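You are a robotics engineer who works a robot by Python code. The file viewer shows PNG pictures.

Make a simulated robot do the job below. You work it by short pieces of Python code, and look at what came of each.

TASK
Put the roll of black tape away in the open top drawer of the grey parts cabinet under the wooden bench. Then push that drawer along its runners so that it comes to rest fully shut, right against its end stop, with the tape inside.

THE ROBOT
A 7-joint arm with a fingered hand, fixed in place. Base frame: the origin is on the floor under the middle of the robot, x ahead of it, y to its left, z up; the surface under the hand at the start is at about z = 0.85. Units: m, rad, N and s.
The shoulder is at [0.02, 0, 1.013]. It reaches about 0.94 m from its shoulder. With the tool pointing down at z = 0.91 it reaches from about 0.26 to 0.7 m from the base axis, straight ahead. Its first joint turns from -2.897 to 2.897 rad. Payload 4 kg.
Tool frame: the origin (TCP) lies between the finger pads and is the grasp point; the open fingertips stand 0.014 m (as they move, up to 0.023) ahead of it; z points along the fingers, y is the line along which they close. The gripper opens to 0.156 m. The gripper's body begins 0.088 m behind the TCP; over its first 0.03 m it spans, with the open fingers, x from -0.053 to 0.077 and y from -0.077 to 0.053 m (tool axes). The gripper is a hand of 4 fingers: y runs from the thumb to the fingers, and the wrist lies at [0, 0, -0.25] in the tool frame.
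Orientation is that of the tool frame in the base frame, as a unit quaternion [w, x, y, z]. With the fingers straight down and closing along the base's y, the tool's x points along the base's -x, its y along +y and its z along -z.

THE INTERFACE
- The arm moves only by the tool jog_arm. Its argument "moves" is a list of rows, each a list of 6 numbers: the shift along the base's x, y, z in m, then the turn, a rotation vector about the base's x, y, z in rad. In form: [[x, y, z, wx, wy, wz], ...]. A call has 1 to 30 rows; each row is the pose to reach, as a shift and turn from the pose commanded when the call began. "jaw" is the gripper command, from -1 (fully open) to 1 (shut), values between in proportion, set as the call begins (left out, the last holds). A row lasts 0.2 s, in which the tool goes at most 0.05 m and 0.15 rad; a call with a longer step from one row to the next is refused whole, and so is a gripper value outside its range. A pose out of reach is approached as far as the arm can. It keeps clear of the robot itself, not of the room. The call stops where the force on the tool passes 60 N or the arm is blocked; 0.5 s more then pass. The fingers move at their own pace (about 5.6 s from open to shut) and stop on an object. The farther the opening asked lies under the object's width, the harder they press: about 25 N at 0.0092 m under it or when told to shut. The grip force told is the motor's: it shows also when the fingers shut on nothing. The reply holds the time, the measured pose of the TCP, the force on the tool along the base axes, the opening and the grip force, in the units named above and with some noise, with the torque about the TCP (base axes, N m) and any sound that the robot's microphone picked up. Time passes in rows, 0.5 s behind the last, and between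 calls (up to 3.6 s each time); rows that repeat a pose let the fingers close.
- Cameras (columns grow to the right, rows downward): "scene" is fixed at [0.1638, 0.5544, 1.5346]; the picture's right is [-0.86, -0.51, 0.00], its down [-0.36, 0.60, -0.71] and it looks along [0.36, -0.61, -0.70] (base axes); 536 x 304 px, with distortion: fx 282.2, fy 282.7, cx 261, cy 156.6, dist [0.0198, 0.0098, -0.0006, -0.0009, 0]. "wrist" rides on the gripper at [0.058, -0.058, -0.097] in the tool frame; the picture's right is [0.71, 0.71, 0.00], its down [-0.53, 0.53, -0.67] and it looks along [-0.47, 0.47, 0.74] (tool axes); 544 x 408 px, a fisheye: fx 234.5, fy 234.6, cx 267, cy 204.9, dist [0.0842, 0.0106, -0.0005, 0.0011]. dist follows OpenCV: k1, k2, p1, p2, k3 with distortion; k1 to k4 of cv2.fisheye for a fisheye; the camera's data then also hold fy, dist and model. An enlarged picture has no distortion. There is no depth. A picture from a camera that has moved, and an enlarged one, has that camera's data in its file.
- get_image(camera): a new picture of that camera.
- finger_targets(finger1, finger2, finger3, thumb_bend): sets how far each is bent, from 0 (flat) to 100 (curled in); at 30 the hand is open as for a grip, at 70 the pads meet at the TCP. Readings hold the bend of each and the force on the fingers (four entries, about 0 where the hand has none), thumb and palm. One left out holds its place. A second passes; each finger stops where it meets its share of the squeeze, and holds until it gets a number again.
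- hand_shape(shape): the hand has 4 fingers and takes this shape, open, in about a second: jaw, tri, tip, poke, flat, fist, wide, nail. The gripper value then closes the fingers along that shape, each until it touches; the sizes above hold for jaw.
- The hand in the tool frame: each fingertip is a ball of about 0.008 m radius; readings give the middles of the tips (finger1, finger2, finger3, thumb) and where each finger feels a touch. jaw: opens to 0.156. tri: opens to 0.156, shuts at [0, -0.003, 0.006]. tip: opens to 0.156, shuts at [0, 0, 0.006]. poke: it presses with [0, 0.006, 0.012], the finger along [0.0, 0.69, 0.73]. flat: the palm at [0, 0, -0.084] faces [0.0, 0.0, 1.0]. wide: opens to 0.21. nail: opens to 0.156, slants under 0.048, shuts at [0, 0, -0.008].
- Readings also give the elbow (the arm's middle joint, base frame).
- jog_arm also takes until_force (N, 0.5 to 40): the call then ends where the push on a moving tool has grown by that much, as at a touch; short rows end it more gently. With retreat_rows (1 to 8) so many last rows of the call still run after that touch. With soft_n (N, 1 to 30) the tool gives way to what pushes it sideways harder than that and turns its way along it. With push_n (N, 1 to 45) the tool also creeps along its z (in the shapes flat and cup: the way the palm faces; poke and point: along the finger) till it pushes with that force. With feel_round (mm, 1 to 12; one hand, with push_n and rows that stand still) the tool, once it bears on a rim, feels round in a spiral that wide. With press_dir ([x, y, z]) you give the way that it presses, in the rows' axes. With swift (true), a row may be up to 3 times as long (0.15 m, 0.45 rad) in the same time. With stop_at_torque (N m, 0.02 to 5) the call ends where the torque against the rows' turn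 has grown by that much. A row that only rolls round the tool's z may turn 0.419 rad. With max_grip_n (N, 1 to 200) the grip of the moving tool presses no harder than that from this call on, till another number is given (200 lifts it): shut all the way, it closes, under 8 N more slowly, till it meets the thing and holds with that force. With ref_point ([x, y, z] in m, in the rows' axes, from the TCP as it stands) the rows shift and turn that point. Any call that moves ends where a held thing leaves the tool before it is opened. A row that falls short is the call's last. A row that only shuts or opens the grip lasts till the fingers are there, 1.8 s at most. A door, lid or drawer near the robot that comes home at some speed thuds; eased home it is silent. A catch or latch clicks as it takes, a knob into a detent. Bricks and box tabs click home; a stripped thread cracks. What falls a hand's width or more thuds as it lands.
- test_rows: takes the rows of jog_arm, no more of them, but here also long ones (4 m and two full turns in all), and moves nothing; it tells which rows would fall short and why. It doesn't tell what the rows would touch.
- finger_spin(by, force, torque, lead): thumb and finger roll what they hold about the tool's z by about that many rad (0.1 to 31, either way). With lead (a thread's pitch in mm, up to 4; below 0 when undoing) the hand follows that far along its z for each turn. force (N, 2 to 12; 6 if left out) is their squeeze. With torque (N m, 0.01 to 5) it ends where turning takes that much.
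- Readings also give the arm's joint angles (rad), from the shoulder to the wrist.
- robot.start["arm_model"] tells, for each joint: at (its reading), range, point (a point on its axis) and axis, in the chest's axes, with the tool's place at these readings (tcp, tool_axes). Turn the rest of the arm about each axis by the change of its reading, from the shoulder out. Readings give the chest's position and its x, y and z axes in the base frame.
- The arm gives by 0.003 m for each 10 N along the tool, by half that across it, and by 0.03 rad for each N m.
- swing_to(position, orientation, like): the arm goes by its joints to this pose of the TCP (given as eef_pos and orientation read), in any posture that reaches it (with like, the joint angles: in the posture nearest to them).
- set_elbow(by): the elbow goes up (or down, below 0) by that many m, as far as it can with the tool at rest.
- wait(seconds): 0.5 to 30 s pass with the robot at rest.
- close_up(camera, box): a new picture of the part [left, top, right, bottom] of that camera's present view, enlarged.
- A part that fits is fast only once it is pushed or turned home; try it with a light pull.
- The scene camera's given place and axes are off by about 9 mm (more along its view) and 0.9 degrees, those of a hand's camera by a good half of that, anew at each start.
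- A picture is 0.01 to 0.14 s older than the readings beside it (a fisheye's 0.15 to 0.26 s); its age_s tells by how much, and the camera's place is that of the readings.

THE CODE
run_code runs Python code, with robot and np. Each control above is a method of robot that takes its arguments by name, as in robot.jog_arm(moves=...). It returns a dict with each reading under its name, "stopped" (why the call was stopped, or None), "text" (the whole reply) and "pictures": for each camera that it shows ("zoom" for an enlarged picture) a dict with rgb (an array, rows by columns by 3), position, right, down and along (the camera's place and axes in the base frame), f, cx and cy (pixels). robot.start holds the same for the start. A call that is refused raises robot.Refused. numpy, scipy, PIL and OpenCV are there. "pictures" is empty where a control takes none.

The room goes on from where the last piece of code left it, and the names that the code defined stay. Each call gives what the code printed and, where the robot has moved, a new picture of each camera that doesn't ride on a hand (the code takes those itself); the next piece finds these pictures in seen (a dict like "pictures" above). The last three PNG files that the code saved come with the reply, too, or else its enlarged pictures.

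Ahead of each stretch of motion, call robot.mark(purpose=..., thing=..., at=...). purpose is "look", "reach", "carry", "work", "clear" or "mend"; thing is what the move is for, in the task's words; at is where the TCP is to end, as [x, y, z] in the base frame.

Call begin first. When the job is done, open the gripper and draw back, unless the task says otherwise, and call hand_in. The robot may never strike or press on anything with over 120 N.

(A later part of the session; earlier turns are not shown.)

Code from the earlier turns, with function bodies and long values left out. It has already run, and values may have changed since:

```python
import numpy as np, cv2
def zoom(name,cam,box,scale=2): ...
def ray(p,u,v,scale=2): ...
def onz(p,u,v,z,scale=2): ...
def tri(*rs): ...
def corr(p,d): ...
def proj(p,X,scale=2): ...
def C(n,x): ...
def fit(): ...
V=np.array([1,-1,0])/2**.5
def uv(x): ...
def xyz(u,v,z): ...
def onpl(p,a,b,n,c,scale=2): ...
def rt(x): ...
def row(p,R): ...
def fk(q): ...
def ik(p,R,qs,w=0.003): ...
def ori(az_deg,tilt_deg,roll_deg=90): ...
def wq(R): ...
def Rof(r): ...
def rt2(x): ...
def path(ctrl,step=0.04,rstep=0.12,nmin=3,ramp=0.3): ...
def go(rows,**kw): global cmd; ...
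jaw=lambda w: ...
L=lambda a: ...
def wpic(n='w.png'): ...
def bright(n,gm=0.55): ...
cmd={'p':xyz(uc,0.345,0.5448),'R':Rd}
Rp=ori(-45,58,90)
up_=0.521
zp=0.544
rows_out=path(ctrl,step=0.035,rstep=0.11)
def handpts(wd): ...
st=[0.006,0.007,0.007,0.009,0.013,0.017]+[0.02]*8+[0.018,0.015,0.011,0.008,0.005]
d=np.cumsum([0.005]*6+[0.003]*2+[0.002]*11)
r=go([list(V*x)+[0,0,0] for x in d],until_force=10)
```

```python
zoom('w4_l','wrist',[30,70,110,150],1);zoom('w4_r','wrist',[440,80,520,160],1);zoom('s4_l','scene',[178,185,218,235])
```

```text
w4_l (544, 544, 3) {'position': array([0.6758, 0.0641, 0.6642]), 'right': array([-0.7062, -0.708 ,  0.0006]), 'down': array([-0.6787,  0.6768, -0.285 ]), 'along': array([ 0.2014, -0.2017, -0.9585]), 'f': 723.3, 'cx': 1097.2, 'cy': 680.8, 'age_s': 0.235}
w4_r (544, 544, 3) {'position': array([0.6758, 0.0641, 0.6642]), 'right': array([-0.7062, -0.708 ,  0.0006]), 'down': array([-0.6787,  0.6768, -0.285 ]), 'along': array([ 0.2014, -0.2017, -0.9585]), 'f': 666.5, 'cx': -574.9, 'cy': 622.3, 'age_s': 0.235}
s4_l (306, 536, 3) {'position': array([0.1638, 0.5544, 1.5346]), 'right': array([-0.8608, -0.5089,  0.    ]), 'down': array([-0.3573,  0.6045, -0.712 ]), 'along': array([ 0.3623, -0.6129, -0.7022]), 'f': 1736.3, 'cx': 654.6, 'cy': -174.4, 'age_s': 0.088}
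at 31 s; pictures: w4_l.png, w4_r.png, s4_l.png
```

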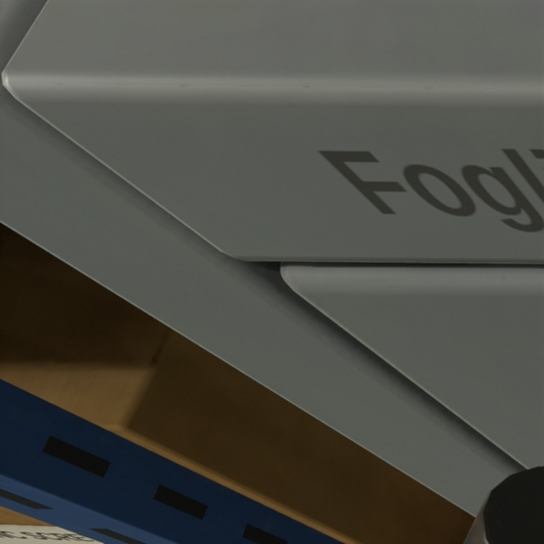

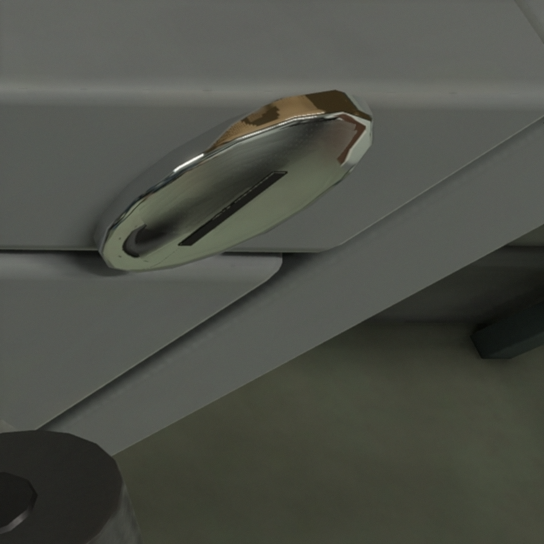

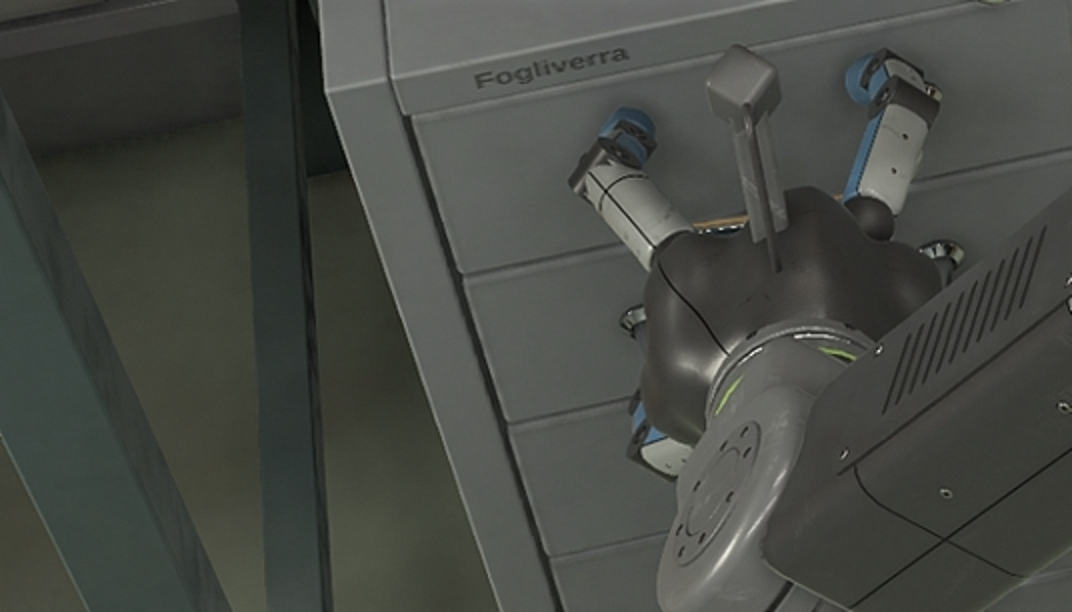

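```python
cmd={'p':xyz(up_,0.4715,zp),'R':Rp}
end=xyz(up_,0.31,0.585)
robot.mark(purpose='clear',thing='top drawer',at=L(end))
r=go(path([(xyz(up_,0.39,zp+0.003),Rp),(end,Rp)],step=0.028),jaw=-1.0)
wpic(); zoom('s_d','scene',[165,160,260,214]); zoom('s_b','scene',[125,0,400,175])
```

```text
clock: 33.2
eef_pos: [0.59, 0.1474, 0.5846]
orientation: [0.0, -0.618, 0.619, -0.484]
ft_force: [0.9, 0.9, 0.3]
torque: [0.02, -0.01, -0.01]
gripper_width: 0.1559
grasp_force: 0.1
shape: jaw
bend: [30.0, 30.0, 30.0, 30.0]
finger forces: [0.0, 0.1, 0.0, 0.1, 0.0, 0.0]
fingertips: [[0.0862, -0.0001, 0.0062], [-0.0004, 0.087, 0.0057], [-0.0866, -0.0004, 0.0065], [-0.0003, -0.0859, 0.0064]]
joint angles: [-0.527, 1.401, 0.124, 1.312, 1.566, -1.08, 1.847]
elbow: [0.3009, 0.1686, 1.031]
joints allow a turn about the tool's z of: [1.047, -4.712]
chest position: [-0.0006, -0.0003, 1.014]
chest axes: [[1.0, 0.0, 0.0], [0.0, 1.0, 0.0], [0.0, 0.0, 1.0]]
s_d (306, 536, 3) {'position': array([0.1638, 0.5544, 1.5346]), 'right': array([-0.8608, -0.5089,  0.    ]), 'down': array([-0.3573,  0.6045, -0.712 ]), 'along': array([ 0.3623, -0.6129, -0.7022]), 'f': 1597.0, 'cx': 541.4, 'cy': -18.6, 'age_s': 0.078}
s_b (306, 536, 3) {'position': array([0.1638, 0.5544, 1.5346]), 'right': array([-0.8608, -0.5089,  0.    ]), 'down': array([-0.3573,  0.6045, -0.712 ]), 'along': array([ 0.3623, -0.6129, -0.7022]), 'f': 498.8, 'cx': 264.9, 'cy': 273.6, 'age_s': 0.078}
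at 33 s; pictures: scene, w.png, s_d.png, s_b.png
```

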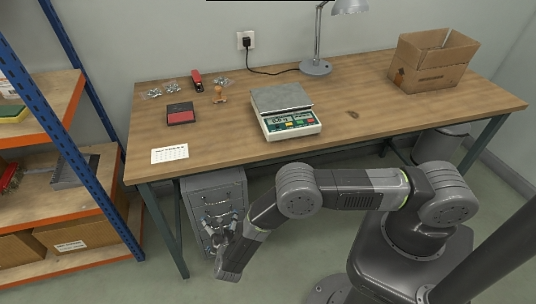

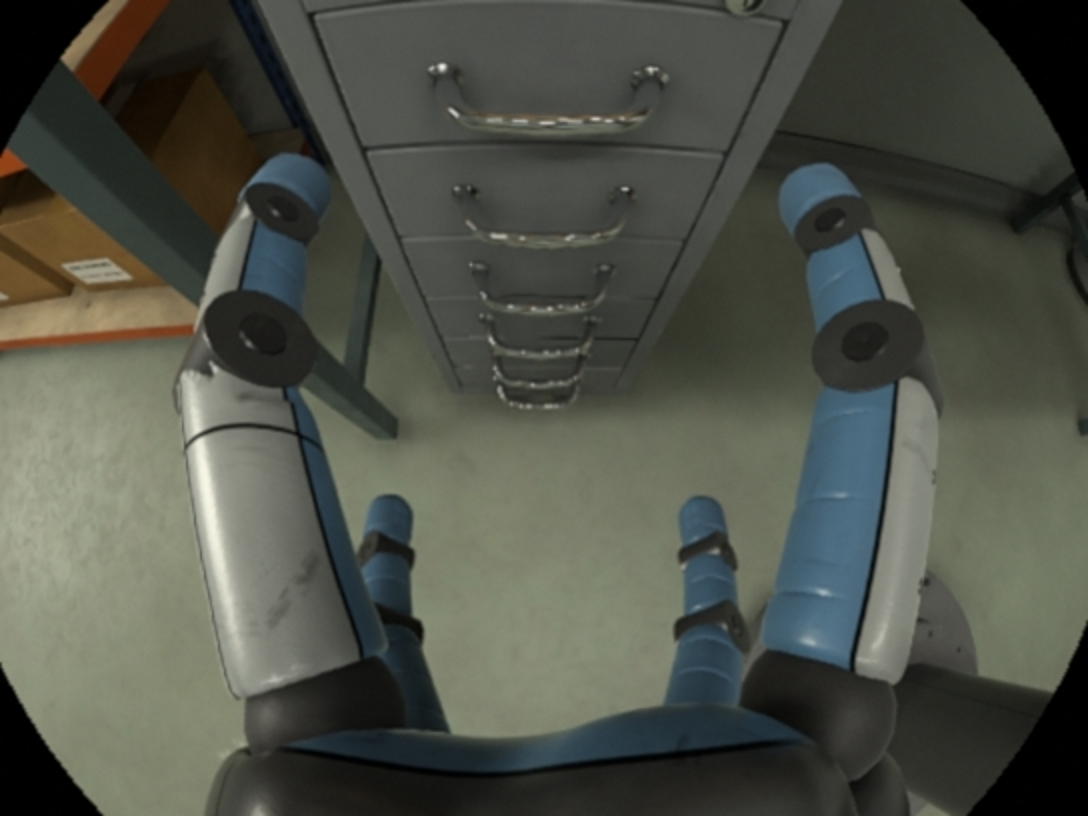

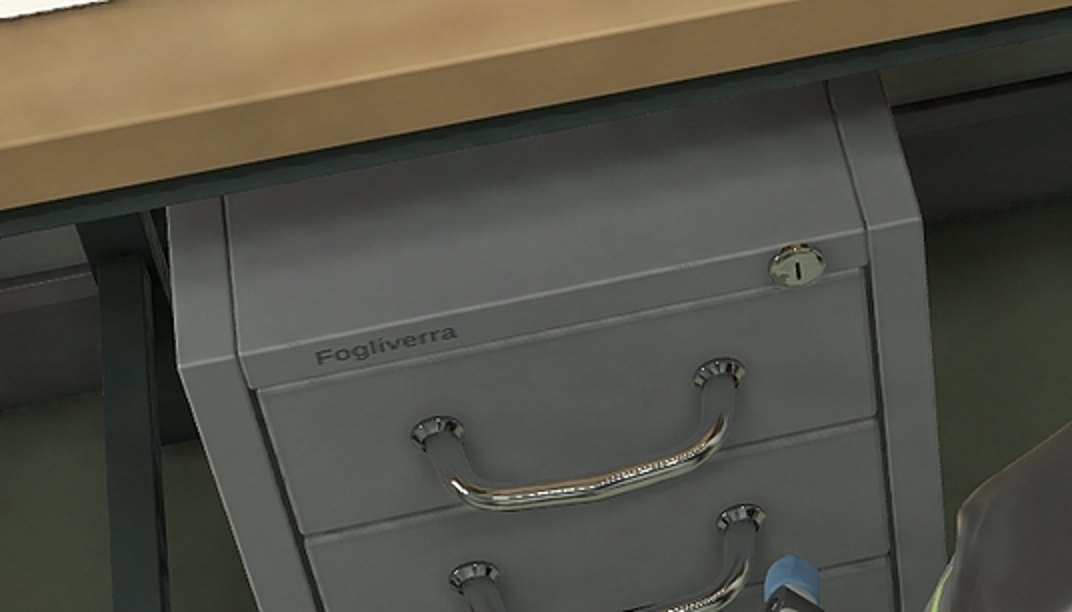

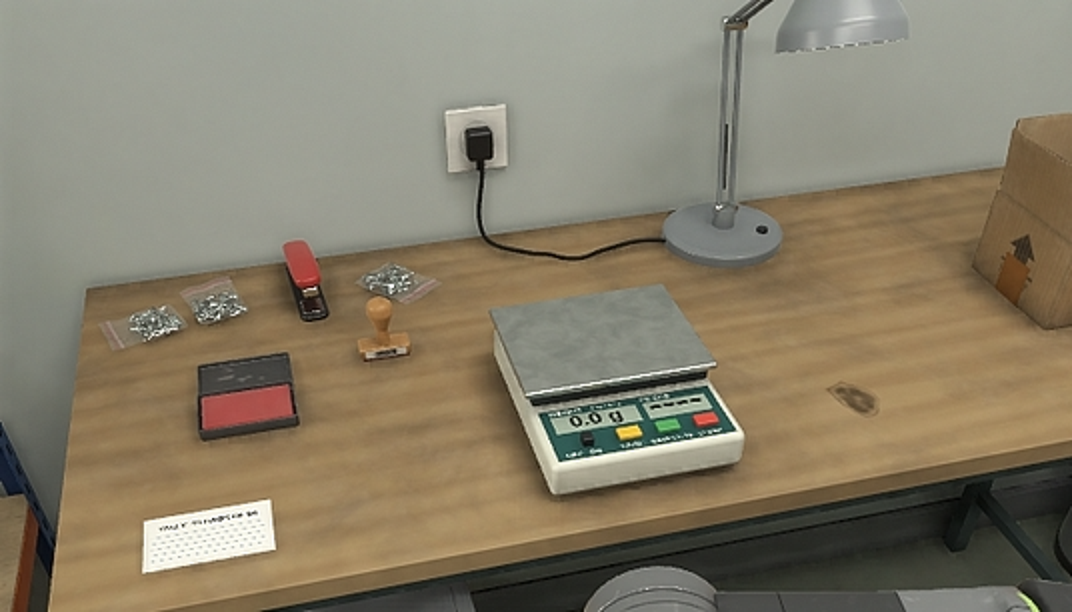

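Request:
hand_in()

```text
Handed in.
```

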